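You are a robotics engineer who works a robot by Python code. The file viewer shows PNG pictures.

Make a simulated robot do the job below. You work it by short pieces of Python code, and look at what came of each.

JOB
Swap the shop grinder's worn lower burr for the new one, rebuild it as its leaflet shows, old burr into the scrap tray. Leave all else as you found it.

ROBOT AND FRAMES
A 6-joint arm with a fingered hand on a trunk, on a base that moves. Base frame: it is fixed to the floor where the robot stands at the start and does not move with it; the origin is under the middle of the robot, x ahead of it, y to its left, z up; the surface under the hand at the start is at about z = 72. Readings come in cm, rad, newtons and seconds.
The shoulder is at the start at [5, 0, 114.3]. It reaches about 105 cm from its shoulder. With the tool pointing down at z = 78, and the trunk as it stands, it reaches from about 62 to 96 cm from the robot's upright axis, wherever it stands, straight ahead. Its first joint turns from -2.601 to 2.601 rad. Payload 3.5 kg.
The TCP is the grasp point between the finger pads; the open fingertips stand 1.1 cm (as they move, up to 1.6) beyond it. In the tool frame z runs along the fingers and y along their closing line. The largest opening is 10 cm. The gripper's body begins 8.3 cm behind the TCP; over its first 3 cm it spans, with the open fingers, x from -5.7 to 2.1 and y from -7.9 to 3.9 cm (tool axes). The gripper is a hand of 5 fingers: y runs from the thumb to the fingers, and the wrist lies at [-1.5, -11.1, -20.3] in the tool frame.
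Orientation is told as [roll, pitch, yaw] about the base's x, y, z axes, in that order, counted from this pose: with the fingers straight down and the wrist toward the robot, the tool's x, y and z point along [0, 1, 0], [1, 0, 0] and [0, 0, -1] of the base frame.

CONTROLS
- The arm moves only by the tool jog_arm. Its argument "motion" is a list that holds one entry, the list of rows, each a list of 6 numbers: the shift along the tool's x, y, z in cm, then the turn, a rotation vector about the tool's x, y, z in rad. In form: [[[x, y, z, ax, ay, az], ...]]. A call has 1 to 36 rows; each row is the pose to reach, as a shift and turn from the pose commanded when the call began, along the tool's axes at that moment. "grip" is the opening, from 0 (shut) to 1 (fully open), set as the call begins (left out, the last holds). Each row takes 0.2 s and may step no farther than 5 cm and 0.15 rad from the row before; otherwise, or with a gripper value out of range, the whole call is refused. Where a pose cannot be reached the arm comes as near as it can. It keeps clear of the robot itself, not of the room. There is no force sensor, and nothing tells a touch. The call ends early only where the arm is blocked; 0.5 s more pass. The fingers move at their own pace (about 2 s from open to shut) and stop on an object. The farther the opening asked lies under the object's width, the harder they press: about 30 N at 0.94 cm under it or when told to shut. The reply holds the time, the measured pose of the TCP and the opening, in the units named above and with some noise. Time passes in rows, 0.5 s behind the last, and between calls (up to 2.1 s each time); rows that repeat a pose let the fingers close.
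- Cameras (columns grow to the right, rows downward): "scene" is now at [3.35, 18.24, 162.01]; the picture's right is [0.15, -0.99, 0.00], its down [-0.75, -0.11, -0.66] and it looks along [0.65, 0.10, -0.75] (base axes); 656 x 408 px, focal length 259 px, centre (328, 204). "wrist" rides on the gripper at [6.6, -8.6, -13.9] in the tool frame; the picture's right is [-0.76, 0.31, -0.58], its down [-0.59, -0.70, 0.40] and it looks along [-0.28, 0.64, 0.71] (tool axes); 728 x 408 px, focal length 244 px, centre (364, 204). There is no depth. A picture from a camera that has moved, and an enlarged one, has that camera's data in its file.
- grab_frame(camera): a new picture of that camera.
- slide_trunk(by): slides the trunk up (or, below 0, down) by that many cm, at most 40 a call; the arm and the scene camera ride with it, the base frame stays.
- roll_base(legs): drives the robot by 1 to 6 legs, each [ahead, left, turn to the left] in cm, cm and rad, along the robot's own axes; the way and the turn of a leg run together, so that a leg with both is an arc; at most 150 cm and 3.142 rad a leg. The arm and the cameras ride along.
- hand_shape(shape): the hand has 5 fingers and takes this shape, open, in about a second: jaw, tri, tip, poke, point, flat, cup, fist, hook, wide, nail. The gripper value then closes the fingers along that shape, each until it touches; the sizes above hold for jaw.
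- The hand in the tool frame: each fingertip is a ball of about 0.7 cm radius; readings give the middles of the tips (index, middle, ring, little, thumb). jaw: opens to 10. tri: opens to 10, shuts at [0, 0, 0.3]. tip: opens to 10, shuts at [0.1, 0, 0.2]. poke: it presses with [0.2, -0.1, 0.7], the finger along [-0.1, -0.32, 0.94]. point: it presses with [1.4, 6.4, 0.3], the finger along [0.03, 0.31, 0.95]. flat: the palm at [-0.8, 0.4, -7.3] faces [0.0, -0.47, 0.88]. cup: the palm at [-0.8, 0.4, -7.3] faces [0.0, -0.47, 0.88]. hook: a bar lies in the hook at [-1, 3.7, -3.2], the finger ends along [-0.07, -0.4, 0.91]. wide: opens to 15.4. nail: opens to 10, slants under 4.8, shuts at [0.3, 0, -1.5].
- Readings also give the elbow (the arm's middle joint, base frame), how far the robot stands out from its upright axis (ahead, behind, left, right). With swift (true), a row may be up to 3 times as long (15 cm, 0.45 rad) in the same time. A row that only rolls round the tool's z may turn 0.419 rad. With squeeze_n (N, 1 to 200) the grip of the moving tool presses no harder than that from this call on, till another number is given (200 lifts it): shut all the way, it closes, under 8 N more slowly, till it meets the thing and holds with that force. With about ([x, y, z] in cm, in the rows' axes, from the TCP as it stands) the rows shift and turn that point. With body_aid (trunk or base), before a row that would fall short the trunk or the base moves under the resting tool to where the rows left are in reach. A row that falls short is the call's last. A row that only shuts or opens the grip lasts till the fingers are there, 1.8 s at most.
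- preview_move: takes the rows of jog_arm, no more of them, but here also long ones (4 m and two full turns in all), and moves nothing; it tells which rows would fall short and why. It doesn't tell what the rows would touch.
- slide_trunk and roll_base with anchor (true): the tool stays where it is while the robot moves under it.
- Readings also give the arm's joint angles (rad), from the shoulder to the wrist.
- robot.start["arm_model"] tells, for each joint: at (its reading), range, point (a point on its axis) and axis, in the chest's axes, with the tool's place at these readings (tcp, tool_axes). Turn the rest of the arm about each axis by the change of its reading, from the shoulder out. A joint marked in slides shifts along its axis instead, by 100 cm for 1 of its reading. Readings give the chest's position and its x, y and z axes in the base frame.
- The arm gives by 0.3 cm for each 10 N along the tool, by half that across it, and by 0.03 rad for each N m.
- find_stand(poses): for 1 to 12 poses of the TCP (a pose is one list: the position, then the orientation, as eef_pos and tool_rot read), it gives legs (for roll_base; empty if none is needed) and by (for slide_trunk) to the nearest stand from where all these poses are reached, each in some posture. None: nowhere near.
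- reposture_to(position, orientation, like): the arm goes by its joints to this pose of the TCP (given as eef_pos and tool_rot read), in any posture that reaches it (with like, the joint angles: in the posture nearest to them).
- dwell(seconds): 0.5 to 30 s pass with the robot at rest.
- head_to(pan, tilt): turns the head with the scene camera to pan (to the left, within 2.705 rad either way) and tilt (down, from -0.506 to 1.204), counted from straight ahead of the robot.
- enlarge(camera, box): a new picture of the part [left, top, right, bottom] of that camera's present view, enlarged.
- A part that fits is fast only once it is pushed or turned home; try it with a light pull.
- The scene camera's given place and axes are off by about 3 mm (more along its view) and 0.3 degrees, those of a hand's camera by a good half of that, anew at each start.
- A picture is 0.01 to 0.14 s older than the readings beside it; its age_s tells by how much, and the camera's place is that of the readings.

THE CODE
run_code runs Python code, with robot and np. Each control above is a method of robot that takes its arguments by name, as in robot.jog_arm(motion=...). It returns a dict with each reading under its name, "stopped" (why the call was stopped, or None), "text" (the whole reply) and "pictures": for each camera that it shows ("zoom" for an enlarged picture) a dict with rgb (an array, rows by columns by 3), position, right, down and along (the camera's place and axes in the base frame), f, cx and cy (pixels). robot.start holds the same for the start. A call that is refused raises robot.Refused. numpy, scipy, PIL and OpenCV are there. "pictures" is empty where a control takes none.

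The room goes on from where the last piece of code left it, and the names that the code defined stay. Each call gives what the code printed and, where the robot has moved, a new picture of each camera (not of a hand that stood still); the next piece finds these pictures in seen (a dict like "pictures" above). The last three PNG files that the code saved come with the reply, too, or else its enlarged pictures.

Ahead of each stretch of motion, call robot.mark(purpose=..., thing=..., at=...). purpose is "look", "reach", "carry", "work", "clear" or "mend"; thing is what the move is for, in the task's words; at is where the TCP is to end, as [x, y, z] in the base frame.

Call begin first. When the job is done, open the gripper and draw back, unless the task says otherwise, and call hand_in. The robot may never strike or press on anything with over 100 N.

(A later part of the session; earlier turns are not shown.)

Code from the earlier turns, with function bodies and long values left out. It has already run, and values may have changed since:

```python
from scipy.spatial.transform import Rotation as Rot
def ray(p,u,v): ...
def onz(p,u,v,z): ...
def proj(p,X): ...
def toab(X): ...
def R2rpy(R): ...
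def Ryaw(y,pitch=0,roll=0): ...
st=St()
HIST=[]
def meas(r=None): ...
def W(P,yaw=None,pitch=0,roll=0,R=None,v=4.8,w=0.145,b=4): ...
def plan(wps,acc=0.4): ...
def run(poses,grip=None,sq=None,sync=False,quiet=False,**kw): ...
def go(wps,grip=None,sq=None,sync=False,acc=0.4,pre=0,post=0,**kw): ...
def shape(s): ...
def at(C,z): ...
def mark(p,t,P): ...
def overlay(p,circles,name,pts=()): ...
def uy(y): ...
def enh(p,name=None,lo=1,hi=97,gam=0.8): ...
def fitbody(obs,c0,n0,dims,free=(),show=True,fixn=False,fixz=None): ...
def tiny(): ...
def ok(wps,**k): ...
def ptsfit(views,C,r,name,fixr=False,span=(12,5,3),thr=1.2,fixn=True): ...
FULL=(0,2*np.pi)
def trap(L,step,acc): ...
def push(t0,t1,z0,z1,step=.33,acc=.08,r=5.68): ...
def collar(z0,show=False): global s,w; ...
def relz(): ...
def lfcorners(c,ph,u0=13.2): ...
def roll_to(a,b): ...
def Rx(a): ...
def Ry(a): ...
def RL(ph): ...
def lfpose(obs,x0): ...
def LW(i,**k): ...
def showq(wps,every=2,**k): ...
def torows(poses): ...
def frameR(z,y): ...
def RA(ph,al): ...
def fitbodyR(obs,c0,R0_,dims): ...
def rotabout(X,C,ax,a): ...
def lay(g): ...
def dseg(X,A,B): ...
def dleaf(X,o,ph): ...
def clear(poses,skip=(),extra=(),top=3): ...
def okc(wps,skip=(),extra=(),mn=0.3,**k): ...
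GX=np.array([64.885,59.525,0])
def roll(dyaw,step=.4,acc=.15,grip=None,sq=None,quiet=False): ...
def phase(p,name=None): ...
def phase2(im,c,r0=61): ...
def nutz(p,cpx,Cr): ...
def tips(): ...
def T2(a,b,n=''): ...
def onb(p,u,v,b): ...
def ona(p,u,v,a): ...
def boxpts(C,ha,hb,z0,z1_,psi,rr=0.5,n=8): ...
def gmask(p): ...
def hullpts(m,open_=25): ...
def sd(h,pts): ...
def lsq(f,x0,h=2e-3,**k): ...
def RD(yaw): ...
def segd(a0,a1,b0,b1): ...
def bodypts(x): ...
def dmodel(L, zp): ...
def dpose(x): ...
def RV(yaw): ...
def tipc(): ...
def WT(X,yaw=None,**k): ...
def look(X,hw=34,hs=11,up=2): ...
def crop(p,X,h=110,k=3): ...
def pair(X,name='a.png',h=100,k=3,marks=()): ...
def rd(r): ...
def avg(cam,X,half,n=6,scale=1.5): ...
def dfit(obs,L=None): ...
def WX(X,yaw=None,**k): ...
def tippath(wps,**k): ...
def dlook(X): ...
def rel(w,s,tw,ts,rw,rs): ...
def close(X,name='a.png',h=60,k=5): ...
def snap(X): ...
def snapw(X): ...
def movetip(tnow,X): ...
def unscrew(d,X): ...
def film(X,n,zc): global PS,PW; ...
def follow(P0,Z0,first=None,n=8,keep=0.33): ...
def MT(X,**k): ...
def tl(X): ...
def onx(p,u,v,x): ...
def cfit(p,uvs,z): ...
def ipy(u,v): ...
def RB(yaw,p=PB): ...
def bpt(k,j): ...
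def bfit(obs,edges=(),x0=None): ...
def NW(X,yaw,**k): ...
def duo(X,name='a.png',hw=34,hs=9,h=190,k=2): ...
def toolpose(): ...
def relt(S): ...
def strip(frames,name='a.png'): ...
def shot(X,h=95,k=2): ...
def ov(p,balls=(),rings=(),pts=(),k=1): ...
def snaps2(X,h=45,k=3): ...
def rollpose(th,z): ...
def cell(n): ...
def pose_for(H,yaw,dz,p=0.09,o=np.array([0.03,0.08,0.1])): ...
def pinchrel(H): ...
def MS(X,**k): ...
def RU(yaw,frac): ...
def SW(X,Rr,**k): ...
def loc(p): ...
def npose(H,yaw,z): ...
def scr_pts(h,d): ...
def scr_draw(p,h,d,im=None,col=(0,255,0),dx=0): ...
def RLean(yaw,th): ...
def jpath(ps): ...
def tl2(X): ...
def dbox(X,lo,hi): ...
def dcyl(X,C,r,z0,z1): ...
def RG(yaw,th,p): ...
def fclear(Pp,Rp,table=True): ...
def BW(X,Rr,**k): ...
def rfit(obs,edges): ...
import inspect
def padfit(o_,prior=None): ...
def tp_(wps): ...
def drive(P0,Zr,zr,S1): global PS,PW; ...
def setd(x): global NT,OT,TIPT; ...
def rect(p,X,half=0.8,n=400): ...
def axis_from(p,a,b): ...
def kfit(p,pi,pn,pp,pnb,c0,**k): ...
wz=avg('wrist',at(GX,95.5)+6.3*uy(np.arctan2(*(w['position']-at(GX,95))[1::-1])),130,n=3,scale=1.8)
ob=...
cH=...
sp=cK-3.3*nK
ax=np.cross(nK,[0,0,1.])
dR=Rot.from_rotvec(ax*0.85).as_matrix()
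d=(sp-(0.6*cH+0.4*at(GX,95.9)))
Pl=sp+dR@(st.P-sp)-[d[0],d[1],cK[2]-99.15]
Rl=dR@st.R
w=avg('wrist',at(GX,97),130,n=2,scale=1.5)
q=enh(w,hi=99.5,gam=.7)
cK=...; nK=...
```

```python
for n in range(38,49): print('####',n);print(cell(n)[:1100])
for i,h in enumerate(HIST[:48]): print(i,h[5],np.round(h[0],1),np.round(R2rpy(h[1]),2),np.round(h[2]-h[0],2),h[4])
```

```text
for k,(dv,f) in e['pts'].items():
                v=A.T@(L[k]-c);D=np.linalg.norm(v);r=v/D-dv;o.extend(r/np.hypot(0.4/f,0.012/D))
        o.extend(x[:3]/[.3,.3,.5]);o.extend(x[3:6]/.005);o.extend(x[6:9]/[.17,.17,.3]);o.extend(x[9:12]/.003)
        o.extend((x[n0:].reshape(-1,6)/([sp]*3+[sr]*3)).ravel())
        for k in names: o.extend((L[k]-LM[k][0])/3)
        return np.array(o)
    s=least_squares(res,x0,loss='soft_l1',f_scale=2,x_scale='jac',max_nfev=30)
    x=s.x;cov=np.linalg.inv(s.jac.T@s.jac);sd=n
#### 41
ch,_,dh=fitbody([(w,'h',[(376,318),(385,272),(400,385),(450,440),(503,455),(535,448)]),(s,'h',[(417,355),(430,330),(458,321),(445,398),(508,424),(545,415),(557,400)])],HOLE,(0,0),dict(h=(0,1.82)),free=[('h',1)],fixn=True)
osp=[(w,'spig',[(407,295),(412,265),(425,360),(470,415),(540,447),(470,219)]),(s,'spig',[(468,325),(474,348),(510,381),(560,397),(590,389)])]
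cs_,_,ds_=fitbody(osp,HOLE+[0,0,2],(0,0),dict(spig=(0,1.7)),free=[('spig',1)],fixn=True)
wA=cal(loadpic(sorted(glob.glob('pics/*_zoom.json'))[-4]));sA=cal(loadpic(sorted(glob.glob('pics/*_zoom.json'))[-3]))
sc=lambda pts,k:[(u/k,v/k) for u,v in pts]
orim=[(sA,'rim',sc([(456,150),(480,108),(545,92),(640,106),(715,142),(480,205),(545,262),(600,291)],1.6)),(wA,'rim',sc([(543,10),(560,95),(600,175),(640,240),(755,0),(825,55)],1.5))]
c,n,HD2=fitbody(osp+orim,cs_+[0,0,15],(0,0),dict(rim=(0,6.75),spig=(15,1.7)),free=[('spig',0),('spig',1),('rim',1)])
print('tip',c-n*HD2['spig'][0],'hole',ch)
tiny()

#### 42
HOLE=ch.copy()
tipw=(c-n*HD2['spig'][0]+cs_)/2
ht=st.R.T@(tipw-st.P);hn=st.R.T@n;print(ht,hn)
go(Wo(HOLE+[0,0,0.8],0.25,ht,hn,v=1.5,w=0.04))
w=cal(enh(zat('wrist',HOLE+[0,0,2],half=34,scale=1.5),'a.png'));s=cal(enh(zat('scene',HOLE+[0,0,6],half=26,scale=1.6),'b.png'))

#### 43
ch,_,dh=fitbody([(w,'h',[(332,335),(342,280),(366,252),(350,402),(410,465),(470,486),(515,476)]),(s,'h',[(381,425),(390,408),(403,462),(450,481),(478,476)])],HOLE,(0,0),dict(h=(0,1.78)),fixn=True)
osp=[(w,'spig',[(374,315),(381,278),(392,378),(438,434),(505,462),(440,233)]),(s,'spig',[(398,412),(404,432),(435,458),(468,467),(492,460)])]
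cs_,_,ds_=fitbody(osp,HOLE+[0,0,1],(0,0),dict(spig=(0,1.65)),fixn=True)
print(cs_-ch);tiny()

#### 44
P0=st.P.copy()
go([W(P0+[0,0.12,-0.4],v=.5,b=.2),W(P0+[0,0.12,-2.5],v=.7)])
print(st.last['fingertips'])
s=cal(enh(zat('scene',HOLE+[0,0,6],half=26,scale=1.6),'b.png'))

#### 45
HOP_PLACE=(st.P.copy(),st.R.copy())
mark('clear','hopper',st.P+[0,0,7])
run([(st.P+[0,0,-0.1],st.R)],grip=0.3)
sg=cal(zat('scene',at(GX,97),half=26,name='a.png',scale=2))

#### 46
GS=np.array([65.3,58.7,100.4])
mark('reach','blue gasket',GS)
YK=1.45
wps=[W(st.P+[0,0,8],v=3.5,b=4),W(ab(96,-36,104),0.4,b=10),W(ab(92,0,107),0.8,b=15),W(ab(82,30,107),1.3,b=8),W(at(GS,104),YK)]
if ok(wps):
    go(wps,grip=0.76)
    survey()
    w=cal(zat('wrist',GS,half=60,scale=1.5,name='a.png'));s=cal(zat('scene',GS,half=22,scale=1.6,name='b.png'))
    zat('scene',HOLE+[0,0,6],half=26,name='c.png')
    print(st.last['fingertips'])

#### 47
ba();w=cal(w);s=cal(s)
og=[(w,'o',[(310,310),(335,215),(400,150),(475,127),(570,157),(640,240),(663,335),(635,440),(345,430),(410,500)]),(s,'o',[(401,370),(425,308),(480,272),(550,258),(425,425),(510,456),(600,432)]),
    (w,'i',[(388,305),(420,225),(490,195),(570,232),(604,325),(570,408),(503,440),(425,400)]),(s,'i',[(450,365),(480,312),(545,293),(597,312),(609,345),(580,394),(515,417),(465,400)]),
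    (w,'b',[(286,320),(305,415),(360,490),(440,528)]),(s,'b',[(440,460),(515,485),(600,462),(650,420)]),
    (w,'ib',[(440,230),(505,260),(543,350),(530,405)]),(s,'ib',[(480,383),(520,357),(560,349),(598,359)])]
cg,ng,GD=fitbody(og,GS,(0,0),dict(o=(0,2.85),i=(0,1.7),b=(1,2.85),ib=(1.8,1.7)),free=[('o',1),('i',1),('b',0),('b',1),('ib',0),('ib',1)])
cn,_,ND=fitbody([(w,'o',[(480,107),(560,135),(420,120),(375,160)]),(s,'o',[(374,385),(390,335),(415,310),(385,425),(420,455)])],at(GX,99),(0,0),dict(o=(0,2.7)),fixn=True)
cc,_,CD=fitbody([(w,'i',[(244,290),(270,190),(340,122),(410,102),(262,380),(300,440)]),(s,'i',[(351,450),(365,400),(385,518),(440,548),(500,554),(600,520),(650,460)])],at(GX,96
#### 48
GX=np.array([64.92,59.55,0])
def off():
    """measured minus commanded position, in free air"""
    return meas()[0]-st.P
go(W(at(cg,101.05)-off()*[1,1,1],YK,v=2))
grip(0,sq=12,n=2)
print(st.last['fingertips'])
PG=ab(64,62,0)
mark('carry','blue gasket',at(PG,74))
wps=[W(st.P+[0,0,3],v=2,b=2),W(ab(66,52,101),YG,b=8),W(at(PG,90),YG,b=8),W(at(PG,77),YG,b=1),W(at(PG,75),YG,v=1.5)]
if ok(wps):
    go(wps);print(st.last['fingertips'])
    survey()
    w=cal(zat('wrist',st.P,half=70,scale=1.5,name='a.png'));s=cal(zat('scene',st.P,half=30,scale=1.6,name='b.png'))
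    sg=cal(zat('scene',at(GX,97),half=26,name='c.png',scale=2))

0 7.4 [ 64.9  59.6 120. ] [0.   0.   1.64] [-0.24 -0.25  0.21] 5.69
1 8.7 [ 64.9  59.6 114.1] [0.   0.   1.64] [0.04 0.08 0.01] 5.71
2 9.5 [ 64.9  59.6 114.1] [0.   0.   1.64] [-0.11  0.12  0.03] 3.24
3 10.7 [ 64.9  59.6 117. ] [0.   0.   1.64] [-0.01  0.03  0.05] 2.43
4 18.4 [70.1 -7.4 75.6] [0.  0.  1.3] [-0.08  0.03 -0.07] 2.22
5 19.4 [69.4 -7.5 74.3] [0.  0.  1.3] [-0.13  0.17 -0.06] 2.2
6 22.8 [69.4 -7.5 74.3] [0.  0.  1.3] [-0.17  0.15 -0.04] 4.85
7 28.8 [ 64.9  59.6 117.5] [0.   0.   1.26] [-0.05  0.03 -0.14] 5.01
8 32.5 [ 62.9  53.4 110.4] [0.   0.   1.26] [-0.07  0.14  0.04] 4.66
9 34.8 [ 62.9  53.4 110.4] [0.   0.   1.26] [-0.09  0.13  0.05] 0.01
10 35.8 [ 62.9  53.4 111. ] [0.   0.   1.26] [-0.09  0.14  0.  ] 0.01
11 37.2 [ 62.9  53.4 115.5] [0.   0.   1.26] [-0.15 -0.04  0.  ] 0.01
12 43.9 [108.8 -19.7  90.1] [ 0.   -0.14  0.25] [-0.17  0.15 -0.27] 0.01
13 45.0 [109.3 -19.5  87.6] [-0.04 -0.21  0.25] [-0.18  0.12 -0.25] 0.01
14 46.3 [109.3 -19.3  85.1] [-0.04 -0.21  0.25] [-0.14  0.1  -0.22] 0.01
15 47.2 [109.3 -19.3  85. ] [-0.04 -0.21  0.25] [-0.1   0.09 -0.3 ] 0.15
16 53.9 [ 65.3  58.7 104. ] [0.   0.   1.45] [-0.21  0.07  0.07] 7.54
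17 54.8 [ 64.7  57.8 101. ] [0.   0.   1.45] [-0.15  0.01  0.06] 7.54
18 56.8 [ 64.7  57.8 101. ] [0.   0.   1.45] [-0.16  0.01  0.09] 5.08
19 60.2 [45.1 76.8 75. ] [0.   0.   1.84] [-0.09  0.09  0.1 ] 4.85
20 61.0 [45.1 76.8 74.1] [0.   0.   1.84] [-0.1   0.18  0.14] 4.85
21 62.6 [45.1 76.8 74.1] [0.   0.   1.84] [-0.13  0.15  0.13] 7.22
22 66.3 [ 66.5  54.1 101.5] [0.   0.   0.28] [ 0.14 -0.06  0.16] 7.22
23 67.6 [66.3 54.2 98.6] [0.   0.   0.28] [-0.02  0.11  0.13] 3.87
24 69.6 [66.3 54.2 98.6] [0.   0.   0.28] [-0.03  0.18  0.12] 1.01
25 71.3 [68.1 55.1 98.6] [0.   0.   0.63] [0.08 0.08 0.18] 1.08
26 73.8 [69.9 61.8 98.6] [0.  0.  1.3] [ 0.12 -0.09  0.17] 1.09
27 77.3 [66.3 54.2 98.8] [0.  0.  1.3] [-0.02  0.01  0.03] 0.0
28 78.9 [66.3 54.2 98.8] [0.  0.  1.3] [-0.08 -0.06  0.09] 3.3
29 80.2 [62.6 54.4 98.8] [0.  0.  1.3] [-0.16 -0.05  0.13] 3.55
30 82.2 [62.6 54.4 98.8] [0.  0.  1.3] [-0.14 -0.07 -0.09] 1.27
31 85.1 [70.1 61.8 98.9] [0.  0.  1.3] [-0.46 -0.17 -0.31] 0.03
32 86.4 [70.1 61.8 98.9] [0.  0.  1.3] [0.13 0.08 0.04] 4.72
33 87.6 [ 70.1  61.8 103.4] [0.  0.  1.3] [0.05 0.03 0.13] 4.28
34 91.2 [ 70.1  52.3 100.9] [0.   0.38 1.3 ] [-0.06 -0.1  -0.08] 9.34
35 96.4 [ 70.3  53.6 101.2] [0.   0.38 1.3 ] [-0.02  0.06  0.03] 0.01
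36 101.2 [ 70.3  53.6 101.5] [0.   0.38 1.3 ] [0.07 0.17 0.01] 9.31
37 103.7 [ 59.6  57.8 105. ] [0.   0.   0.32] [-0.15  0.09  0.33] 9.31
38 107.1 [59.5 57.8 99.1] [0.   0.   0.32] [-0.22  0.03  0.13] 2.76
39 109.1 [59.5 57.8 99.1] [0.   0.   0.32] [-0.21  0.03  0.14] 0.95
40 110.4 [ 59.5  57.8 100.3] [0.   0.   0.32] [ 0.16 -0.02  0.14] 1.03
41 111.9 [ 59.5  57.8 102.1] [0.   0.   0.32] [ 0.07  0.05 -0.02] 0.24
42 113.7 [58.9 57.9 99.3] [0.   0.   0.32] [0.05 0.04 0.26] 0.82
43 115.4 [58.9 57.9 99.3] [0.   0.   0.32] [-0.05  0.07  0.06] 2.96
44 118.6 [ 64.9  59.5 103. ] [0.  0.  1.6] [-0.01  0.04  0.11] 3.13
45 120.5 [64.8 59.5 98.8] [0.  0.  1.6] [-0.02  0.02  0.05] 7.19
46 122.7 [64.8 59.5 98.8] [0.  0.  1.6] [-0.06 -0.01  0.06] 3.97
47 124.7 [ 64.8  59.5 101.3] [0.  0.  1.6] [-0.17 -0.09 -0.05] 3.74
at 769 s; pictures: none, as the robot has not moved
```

```python
CC=np.array([79.36,42.12,0]);YCo=-0.15
P0=st.P.copy()
wps=[W(P0+[0,0,4.5],v=2.5,b=2.5),W(at(CC+[-2,2.5,0],100),-0.25,b=6),W(at(CC,90),YCo,b=4),W(at(CC,80),YCo,v=3.5)]
ps=plan(wps);print(len(ps),[np.round(toab(p[0]),1) for p in ps]);clear(ps[2:],top=6);clear([(at(CC,72.2),Ryaw(YCo))],skip=('table',),top=5)
assert ok(wps)
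mark('clear','upper carrier',P0+[0,0,4.5])
run([(P0+[0,0,0.2],st.R)]*2,grip=0.74);tips()
mark('reach','collar',at(CC,72.3))
go(wps,grip=1.0);shape('wide')
w=avg('wrist',at(CC,77),200,n=1,scale=1.5);enh(w,'a.png',hi=99.5,gam=.7)
s=avg('scene',at(CC,79),34,n=3,scale=1.5);enh(s,'b.png',hi=99,gam=.8)
s2=avg('scene',at(GX,97),18,n=4,scale=1.3);enh(s2,'c.png',hi=99,gam=.8)
```

```text
13 [array([78. , 40.1, 98.9]), array([ 78.1,  40. , 101.2]), array([ 79. ,  38.1, 102.3]), array([ 80.7,  34.5, 101.7]), array([ 82.7,  30.4, 101.2]), array([ 84.6,  26.3, 100.5]), array([86.3, 22.7, 98.3]), array([87.2, 20.7, 94.4]), array([87.6, 19.7, 90.2]), array([87.7, 19.4, 86.8]), array([87.7, 19.4, 83.5]), array([87.7, 19.4, 80.9]), array([87.7, 19.4, 80. ])]
clear: [(('cam', 'body'), 1.9, 11), (('brk', 'body'), 5.8, 11), (('tips', 'table'), 6.7, 11), (('wrist', 'body'), 6.9, 11), (('tips', 'body'), 7.0, 3), (('flange', 'body'), 7.9, 11)]
clear: [(('cam', 'body'), 1.9, 1), (('wrist', 'body'), 4.8, 1), (('brk', 'body'), 5.2, 1), (('arm', 'leafF'), 6.2, 1), (('tips', 'leafR'), 7.3, 1)]
t 769.5 n 2 stop None pos [64.46 59.62 98.13] rpy [0.03, 0.004, -0.55] gap 5.73 err [-0.042  0.136 -0.134] [-0.005  0.002 -0.   ]
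   tips [0.92, 3.75, 0.35] [-1.0, 3.51, 0.37] [0.02, -3.15, 0.32] gap 5.73
t 772.7 n 13 stop None pos [79.51 42.08 79.95] rpy [-0.008, 0.001, -0.152] gap 9.98 err [ 0.15 -0.04 -0.05] [-0.008  0.002 -0.002]
t 773.6 wide 15.12 [[0.57, 8.25, -1.91], [-1.1, 8.18, -1.54], [-2.81, 7.48, -1.37], [-4.8, 6.68, -3.08], [-0.01, -8.5, -1.48]] [79.51, 42.09, 79.98]
at 774 s; pictures: scene, wrist, a.png, b.png, c.png
```

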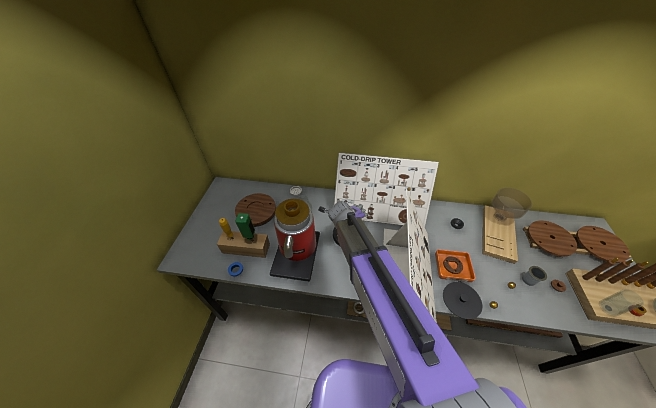

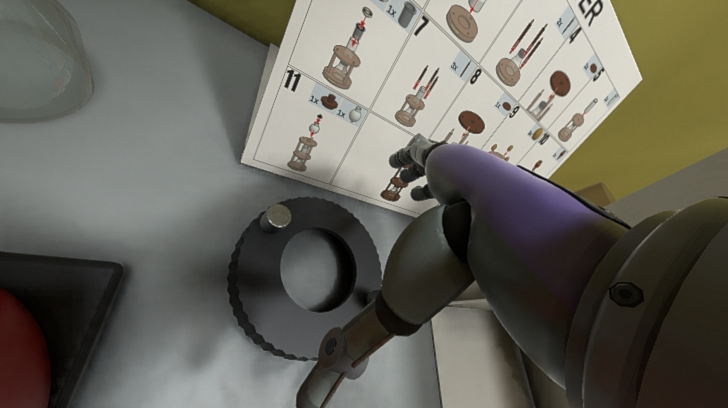

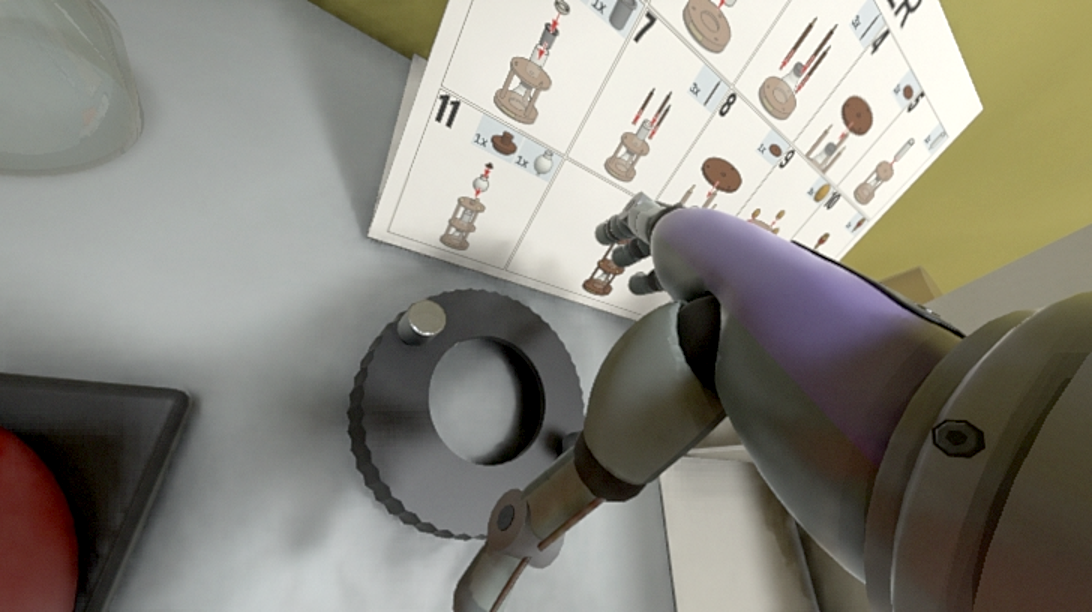

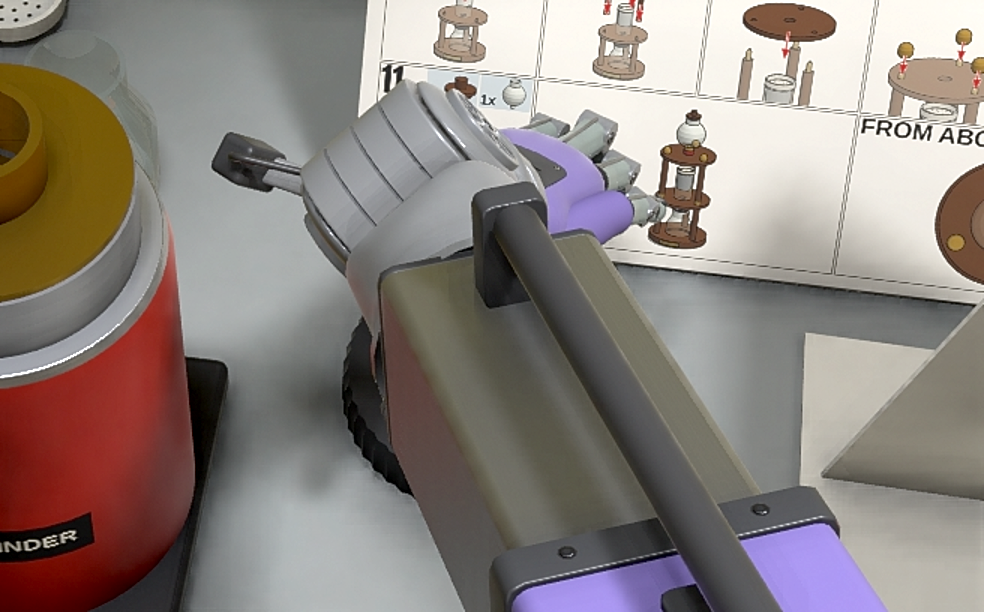

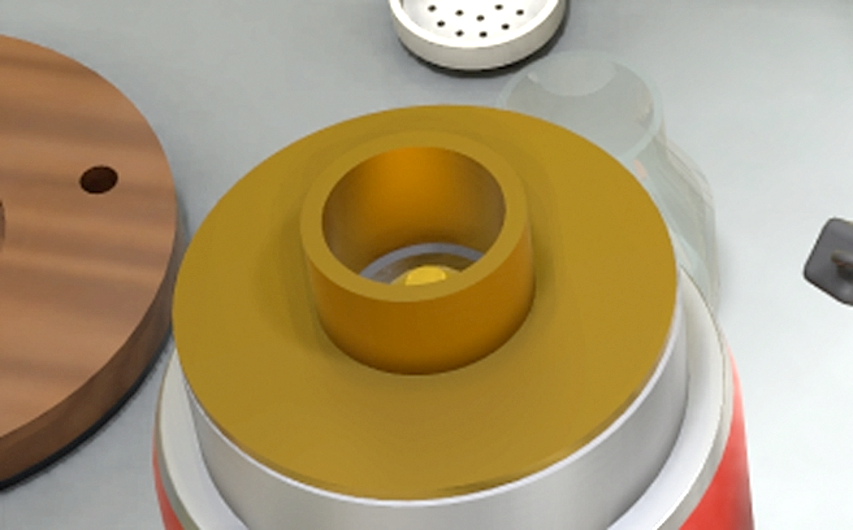

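```python
P,R=meas()
def ontool(p,u,v,x):
    o,d=ray(p,u,v);n=R[:,0];X=o+d*((P+x*n-o)@n)/(d@n);return np.round(R.T@(X-P),2)
print('thumb IP',[ontool(w,506,517,x) for x in (0.8,1.0)],'thumb MCP',ontool(w,605,475,0.3))
wi=avg('wrist',P+R@np.array([0.6,7.3,-4]),34,n=2,scale=1.5);enh(wi,'a.png',hi=99.5,gam=.7)
print([np.round(proj(wi,P+R@np.array(t))) for t in st.last['fingertips']])
wt=avg('wrist',P+R@np.array([0,-7.3,-3]),80,n=2,scale=1.5);enh(wt,'b.png',hi=99.5,gam=.7)
print([np.round(proj(wt,P+R@np.array(t))) for t in st.last['fingertips']][4])
```

```text
thumb IP [array([ 0.8 , -6.91, -2.89]), array([ 1.  , -6.99, -3.28])] thumb MCP [ 0.3  -5.7  -6.18]
[array([409., 346.]), array([504., 478.]), array([599., 637.]), array([864., 741.]), array([-316., 2443.])]
[440. 548.]
at 774 s; pictures: a.png, b.png
```

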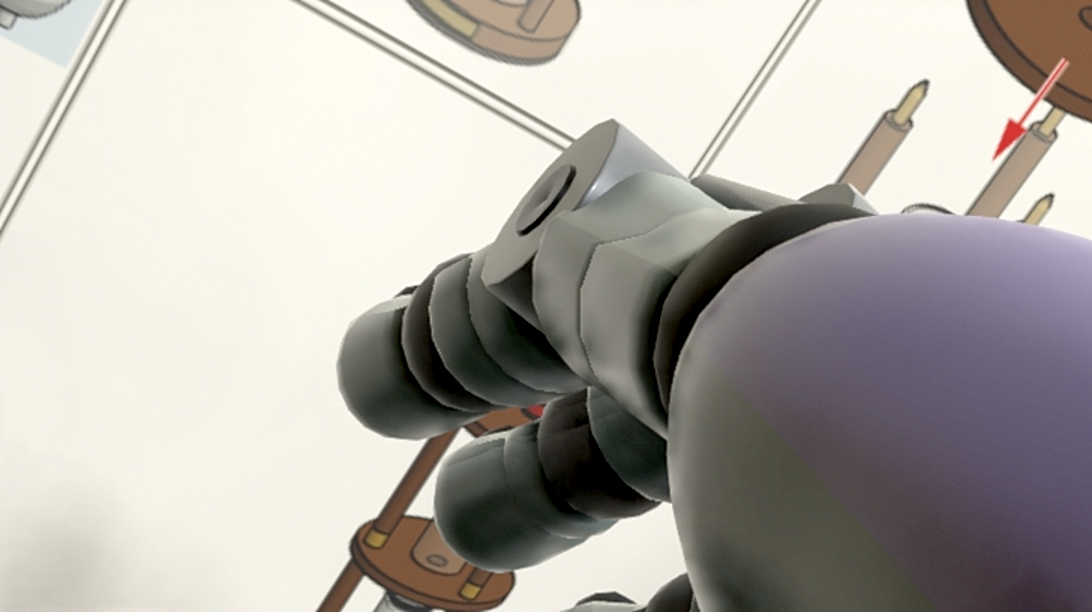

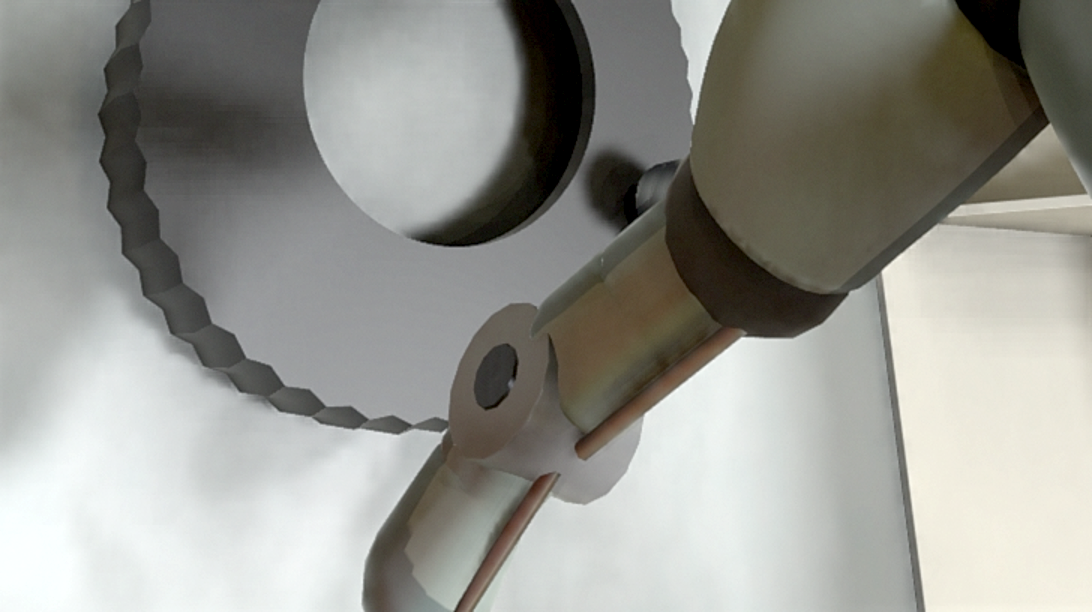

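```python
wc=avg('wrist',at(CC,74.25),100,n=2,scale=1.5)
c1,_=ptsfit([(wc,FULL)],at(CC,74.25),3.6,'hole',fixr=True,span=(16,8,4))
cC,_,_=fitbody([(w,'i',[(429,400),(440,358),(475,337),(515,348),(545,395),(532,442),(490,465),(450,448)])],at(CC,74.25),(0,0),dict(i=(0,3.6)),fixn=True,fixz=74.25)
overlay(enh(wc,hi=99.5,gam=.7),[(cC,3.6),(cC,6.9),(cC-[0,0,2.1],6.9)],'a.png')
```

```text
hole [79.094 42.054 74.503] r 3.600  [55] res 0.002
c [79.171 42.014 74.25 ] n [0. 0. 1.] {'i': [0.0, 3.6]} res 0.028 0.093
at 774 s; pictures: a.png
```

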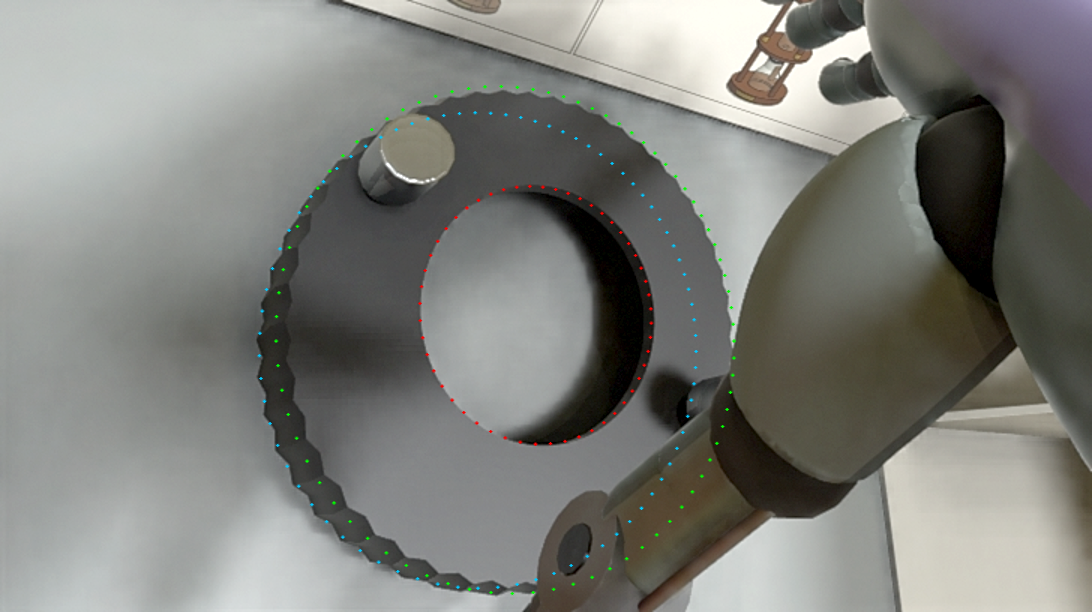

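```python
Rw=RB(YCo,0.04);print(Rw@[0,8,0]);O=np.array([0.08,0.03,-0.2])
T=at(cC,72.45)-0.45*uy(YCo)-O
clear([(T,Rw)],skip=('table',));print(ok([W(T,R=Rw)]))
mark('reach','collar',T)
go([W(T+[0,0,3],R=Rw,v=2.5,b=1),W(T,R=Rw,v=1.2)]);print(st.last['fingertips'])
P,R=meas();print('tip z',[round(float((P+R@np.array(t))[2]),2) for t in st.last['fingertips']],'tip r',[round(float(np.linalg.norm((P+R@np.array(t)-cC)[:2])),2) for t in st.last['fingertips']])
w=avg('wrist',at(cC,74.25),200,n=1,scale=1.5);enh(w,'a.png',hi=99.5,gam=.7)
```

```text
[ 7.904 -1.195 -0.32 ]
clear: [(('cam', 'body'), 1.9, 1), (('wrist', 'body'), 5.0, 1), (('brk', 'body'), 5.3, 1)]
True
t 775.2 n 6 stop None pos [78.68 42.04 72.52] rpy [-0.007, 0.039, -0.15] gap 15.32 err [ 0.034 -0.012 -0.13 ] [-0.007  0.     0.   ]
[[0.54, 8.22, -2.06], [-1.07, 8.45, -1.55], [-2.64, 8.48, -1.93], [-4.65, 7.63, -4.33], [-0.13, -8.35, -1.33]]
tip z [74.25, 73.75, 74.14, 76.58, 74.18] tip r [7.82, 8.09, 8.49, 8.67, 8.78]
at 775 s; pictures: scene, wrist, a.png
```

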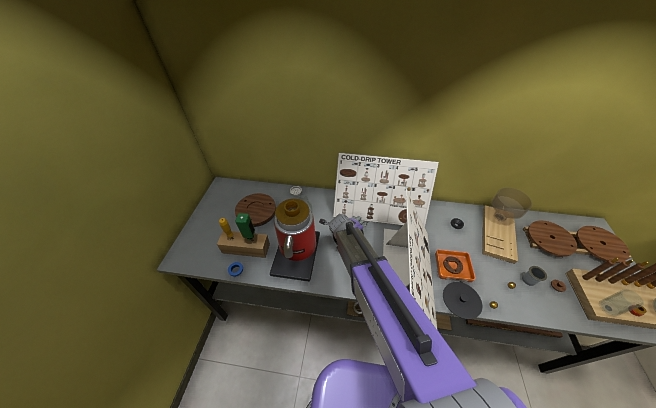

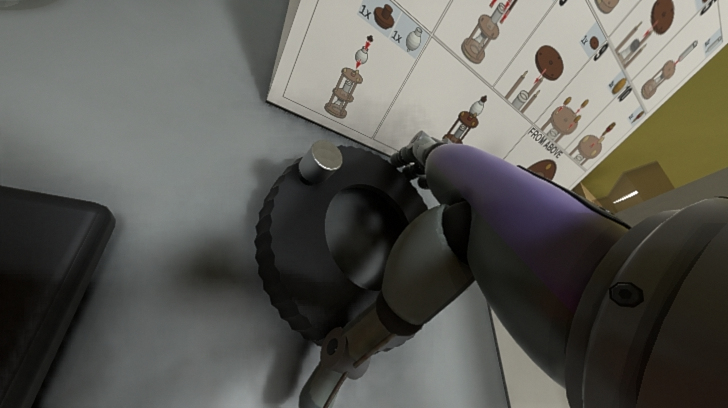

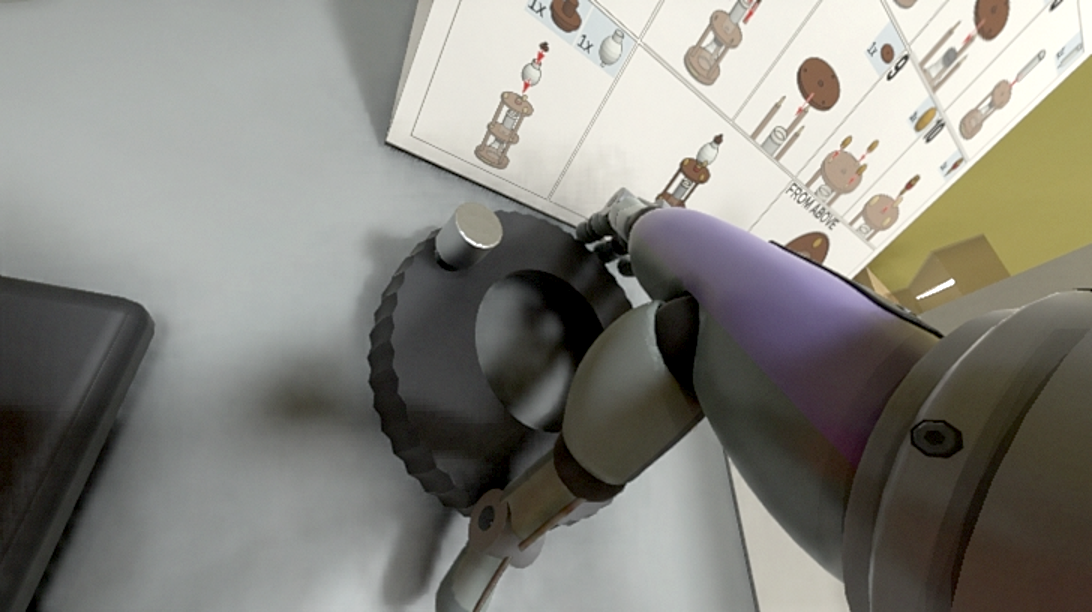

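```python
Rw=RB(YCo,0.07);T=st.P+[0,0,-0.22]-0.12*uy(YCo)
run([(T,Rw)],quiet=True)
run([(T,Rw)],grip=0,sq=12);print(st.last['fingertips'])
def tipinfo(C):
    P,R=meas();print('tip z',[round(float((P+R@np.array(t))[2]),2) for t in st.last['fingertips']],'tip r',[round(float(np.linalg.norm((P+R@np.array(t)-C)[:2])),2) for t in st.last['fingertips']])
tipinfo(cC)
wC0=avg('wrist',at(cC,74.25),130,n=2,scale=1.5);enh(wC0,'a.png',hi=99.5,gam=.6)
```

```text
t 776.7 n 1 stop None pos [78.59 42.06 72.6 ] rpy [-0.007, 0.074, -0.151] gap 14.33 err [ 0.062 -0.009  0.17 ] [-0.006  0.005 -0.   ]
[[0.54, 8.22, -2.06], [-1.11, 8.09, -1.38], [-2.79, 7.75, -1.33], [-4.62, 7.38, -4.11], [-0.08, -7.88, -0.69]]
tip z [74.04, 73.39, 73.37, 76.19, 73.87] tip r [7.78, 7.67, 7.78, 8.47, 8.39]
at 777 s; pictures: scene, wrist, a.png
```

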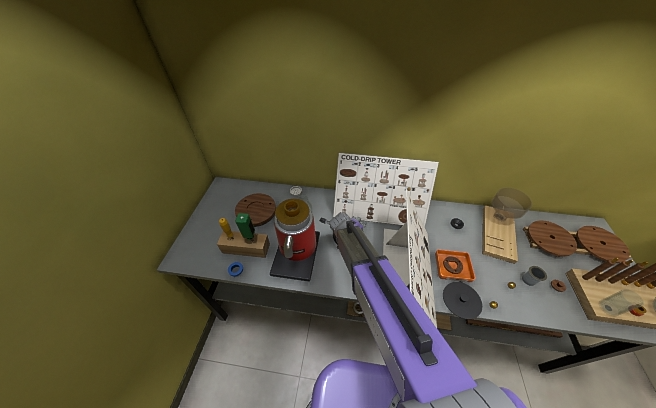

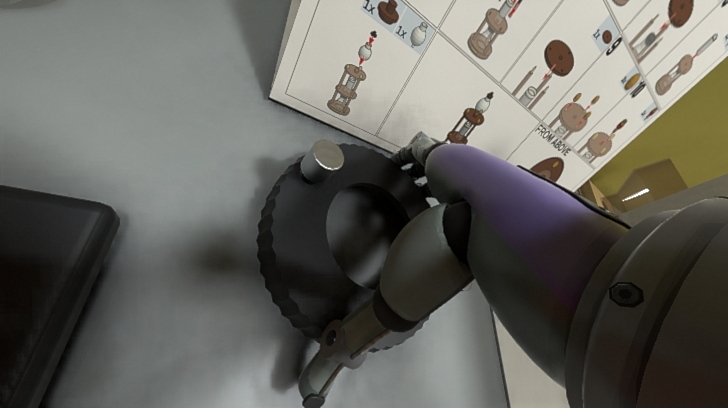

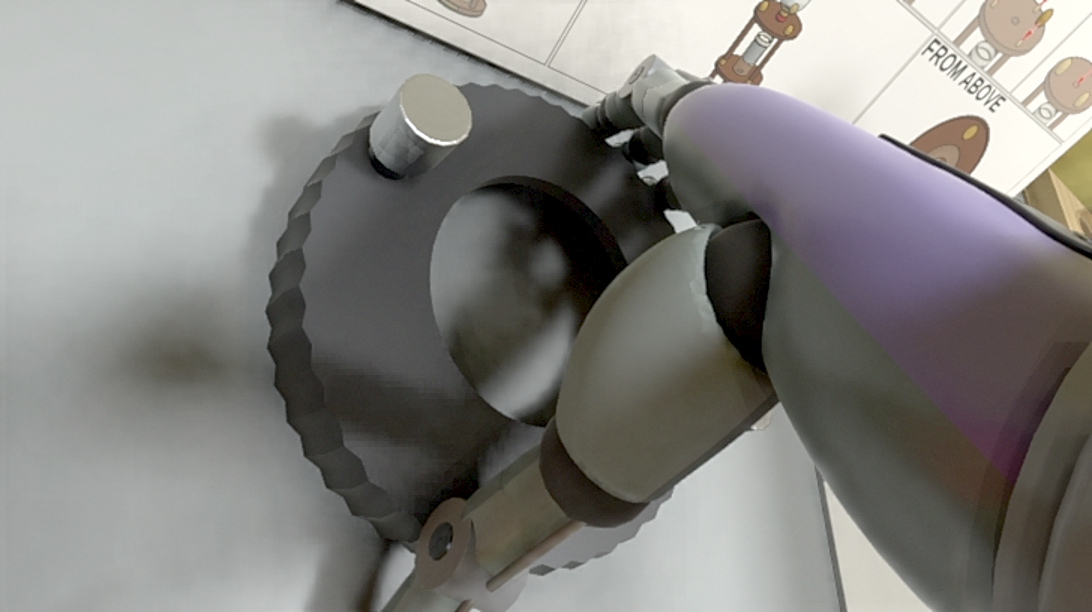

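```python
def cfit(p,c0,arc=FULL):
    c,_=ptsfit([(p,arc)],c0,3.6,'hole',fixr=True,span=(14,7,4),fixn=True);return c
c0,_,_=fitbody([(wC0,'i',[(430,275),(440,225),(470,190),(515,176),(565,190),(605,228),(625,258),(440,335),(470,385),(515,420),(545,428)])],at(cC,74.25),(0,0),dict(i=(0,3.6)),fixn=True)
P,R=meas();print('in tool',R.T@(c0-P))
mark('carry','collar',st.P+[0,0,1.2])
run([(st.P+[0,0,z],st.R) for z in (0.3,0.8,1.3)]);print(st.last['fingertips'])
wC1=avg('wrist',at(cC,75.2),130,n=2,scale=1.5);enh(wC1,'a.png',hi=99.5,gam=.6)
```

```text
c [79.28  42.09  74.356] n [0. 0. 1.] {'i': [0.0, 3.6]} res 0.01 0.033
in tool [ 0.121  0.546 -1.802]
t 777.8 n 3 stop None pos [78.66 42.05 73.72] rpy [-0.007, 0.07, -0.153] gap 14.29 err [ 0.132 -0.019 -0.01 ] [-0.007  0.001 -0.003]
[[0.62, 7.9, -1.81], [-1.11, 8.0, -1.27], [-2.79, 7.75, -1.33], [-4.74, 7.53, -4.13], [0.1, -6.9, -0.33]]
at 778 s; pictures: scene, wrist, a.png
```

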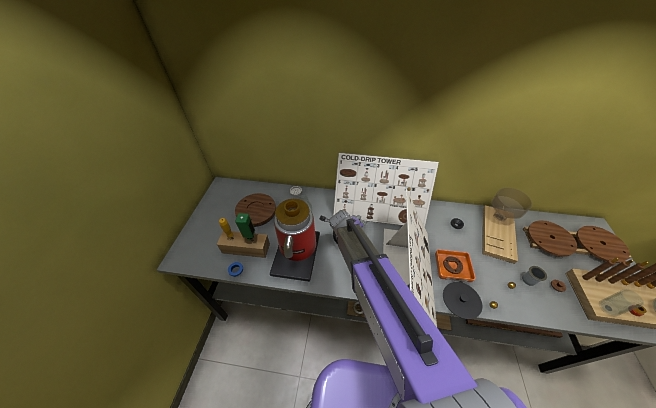

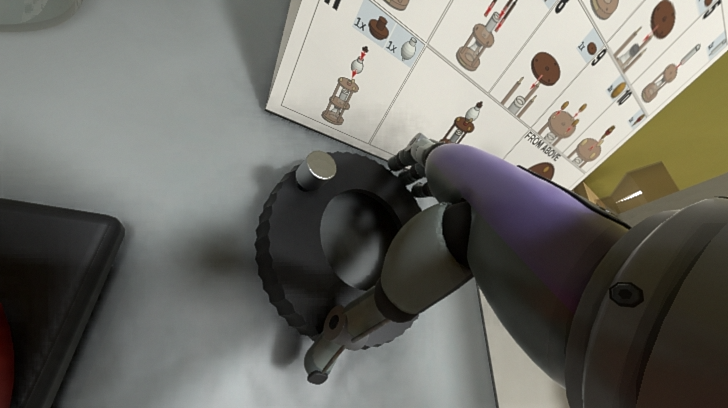

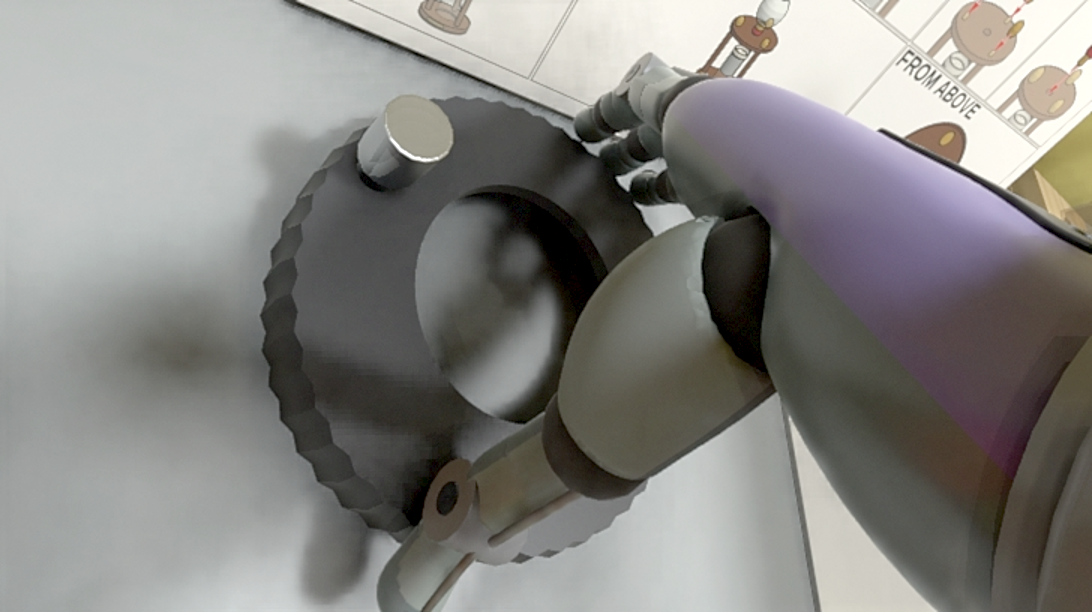

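```python
c1,n1,_=fitbody([(wC1,'i',[(415,285),(424,238),(455,200),(500,185),(550,200),(588,238),(606,268),(425,340),(455,388),(495,416),(520,423)]),(wC1,'p',[(385,124),(400,97),(430,99),(452,130),(440,160),(410,157)])][:1],at(cC,74.25),(0,0),dict(i=(0,3.6)))
c1,n1,_=fitbody([(wC1,'i',[(415,285),(424,238),(455,200),(500,185),(550,200),(588,238),(606,268),(425,340),(455,388),(495,416),(520,423)])],at(cC,74.25),(0,0),dict(i=(0,3.6)),fixn=True)
P,R=meas();print('in tool',R.T@(c1-P));tipinfo(c1)
print('thumb IP',[ontool(wC1,447,497,x) for x in (0.9,1.1)])
print('peg',onz(wC1,419,129,77.0),onz(wC0,435,109,77.0))
wz=avg('wrist',P+R@np.array([0,-6.9,-0.5]),60,n=3,scale=1.5);enh(wz,'a.png',hi=99.5,gam=.6)
wz2=avg('wrist',P+R@np.array([-0.5,7.5,-1.2]),34,n=3,scale=1.5);enh(wz2,'b.png',hi=99.5,gam=.6)
```

```text
c [79.512 42.043 74.154] n [-0.015  0.002  1.   ] {'i': [0.0, 3.6]} res 0.011 0.034
c [79.468 42.078 74.247] n [-0.  0.  1.] {'i': [0.0, 3.6]} res 0.012 0.027
in tool [ 0.147  0.755 -0.582]
tip z [74.97, 74.44, 74.52, 77.35, 74.53] tip r [7.23, 7.38, 7.62, 8.53, 7.65]
thumb IP [array([ 0.9 , -5.56, -1.97]), array([ 1.1 , -5.67, -2.39])]
peg [80.558 47.575 77.   ] [80.478 47.593 77.   ]
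at 778 s; pictures: a.png, b.png
```

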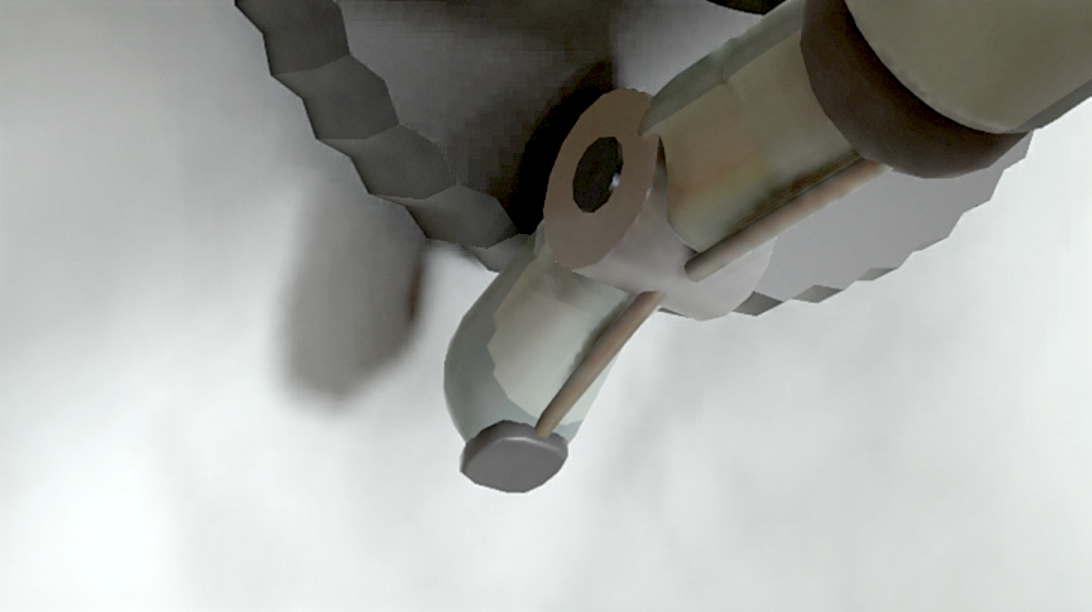

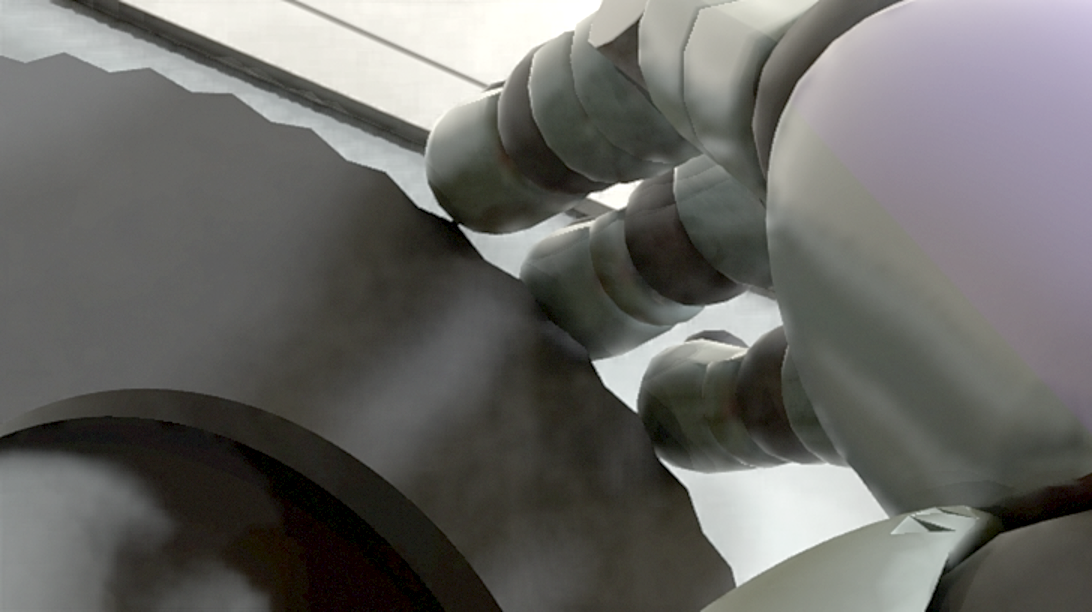

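```python
cC=at(c1,74.25);YCo=0.2;PC_=-0.19;Rp=RB(YCo,PC_);O=np.array([0.08,0.05,-0.2])
Tp=at(cC,73.92)-5.2*uy(YCo)-O
wps=[W(st.P+[0,0,3.0],v=2,b=1.5),W(Tp+[0,0,5.2],R=Rp,v=3)]
clear(plan(wps)+[(Tp,Rp)],skip=('table',),top=4);assert ok(wps+[W(Tp,R=Rp)])
mark('mend','collar',Tp)
go(wps,grip=1.0,pre=1);shape('tri')
w=avg('wrist',at(cC,74.25),110,n=2,scale=1.5);enh(w,'a.png',hi=99.5,gam=.6)
```

```text
clear: [(('cam', 'body'), 1.6, 3), (('arm', 'leafF'), 5.1, 8), (('wrist', 'body'), 5.4, 1), (('brk', 'body'), 5.5, 3)]
t 781.0 n 8 stop None pos [74.45 41.07 79.24] rpy [-0.007, -0.188, 0.198] gap 15.39 err [ 0.159  0.075 -0.08 ] [-0.007  0.001 -0.003]
t 781.9 tri 10.0 [[0.94, 5.66, -0.12], [-0.88, 5.85, 0.36], [-2.43, -1.36, -3.22], [-3.49, -1.04, -3.97], [0.16, -5.95, 0.42]] [74.44, 41.07, 79.25]
at 782 s; pictures: scene, wrist, a.png
```

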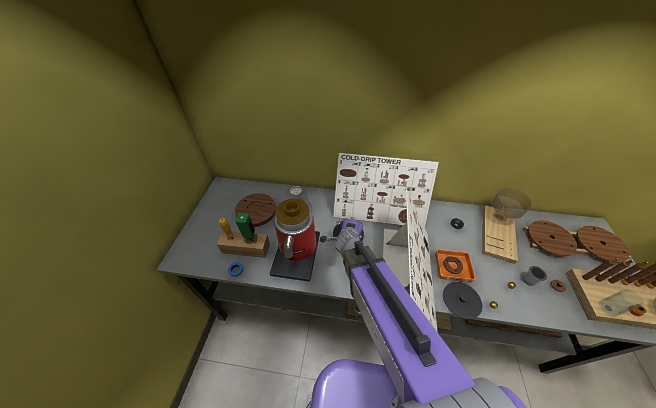

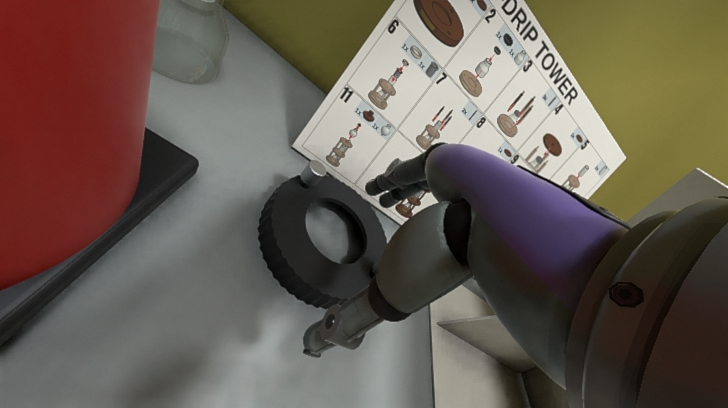

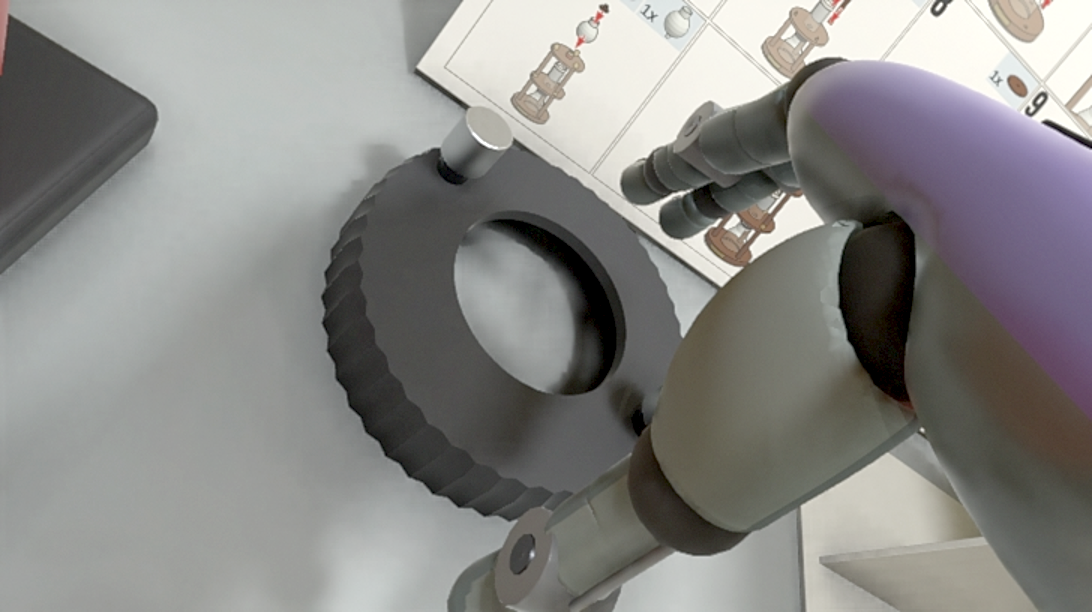

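```python
c1,_,_=fitbody([(w,'i',[(454,275),(463,235),(505,211),(550,222),(595,260),(625,325),(612,375),(565,394),(510,372),(470,325)])],cC,(0,0),dict(i=(0,3.6)),fixn=True,fixz=74.27)
O=0.5*(meas()[0]-st.P)+0.5*np.array([0.05,0.05,-0.22])
Tp=at(c1,73.92)-5.2*uy(YCo)-O
mark('reach','collar',Tp)
go([W(Tp+[0,0,2.2],R=Rp,v=0.9,b=0.5),W(Tp,R=Rp,v=0.9)],grip=0.38);tips();tipinfo(c1)
run([(st.P,st.R)],grip=0,sq=20);tips();tipinfo(c1)
wC0=avg('wrist',at(c1,74.25),130,n=2,scale=1.5);enh(wC0,'a.png',hi=99.5,gam=.6)
```

```text
c [79.579 42.127 74.27 ] n [0. 0. 1.] {'i': [0.0, 3.6]} res 0.025 0.085
t 783.9 n 7 stop None pos [74.5  41.03 73.85] rpy [-0.007, -0.188, 0.196] gap 4.03 err [ 0.117 -0.002 -0.215] [-0.007  0.001 -0.005]
   tips [0.93, 2.54, 0.47] [-0.8, 2.63, 0.45] [0.02, -2.99, 0.3] gap 4.03
tip z [73.86, 73.9, 77.56, 78.37, 73.0] tip r [2.74, 2.68, 8.05, 8.37, 8.08]
t 785.0 n 1 stop None pos [74.49 41.03 73.82] rpy [-0.007, -0.188, 0.198] gap 2.97 err [ 0.107 -0.002 -0.245] [-0.007  0.001 -0.003]
   tips [0.8, 2.05, 0.36] [-0.87, 2.11, 0.4] [0.04, -2.35, 0.26] gap 2.97
tip z [73.84, 73.83, 77.8, 78.6, 73.13] tip r [3.21, 3.2, 8.14, 8.53, 7.47]
at 785 s; pictures: scene, wrist, a.png
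```

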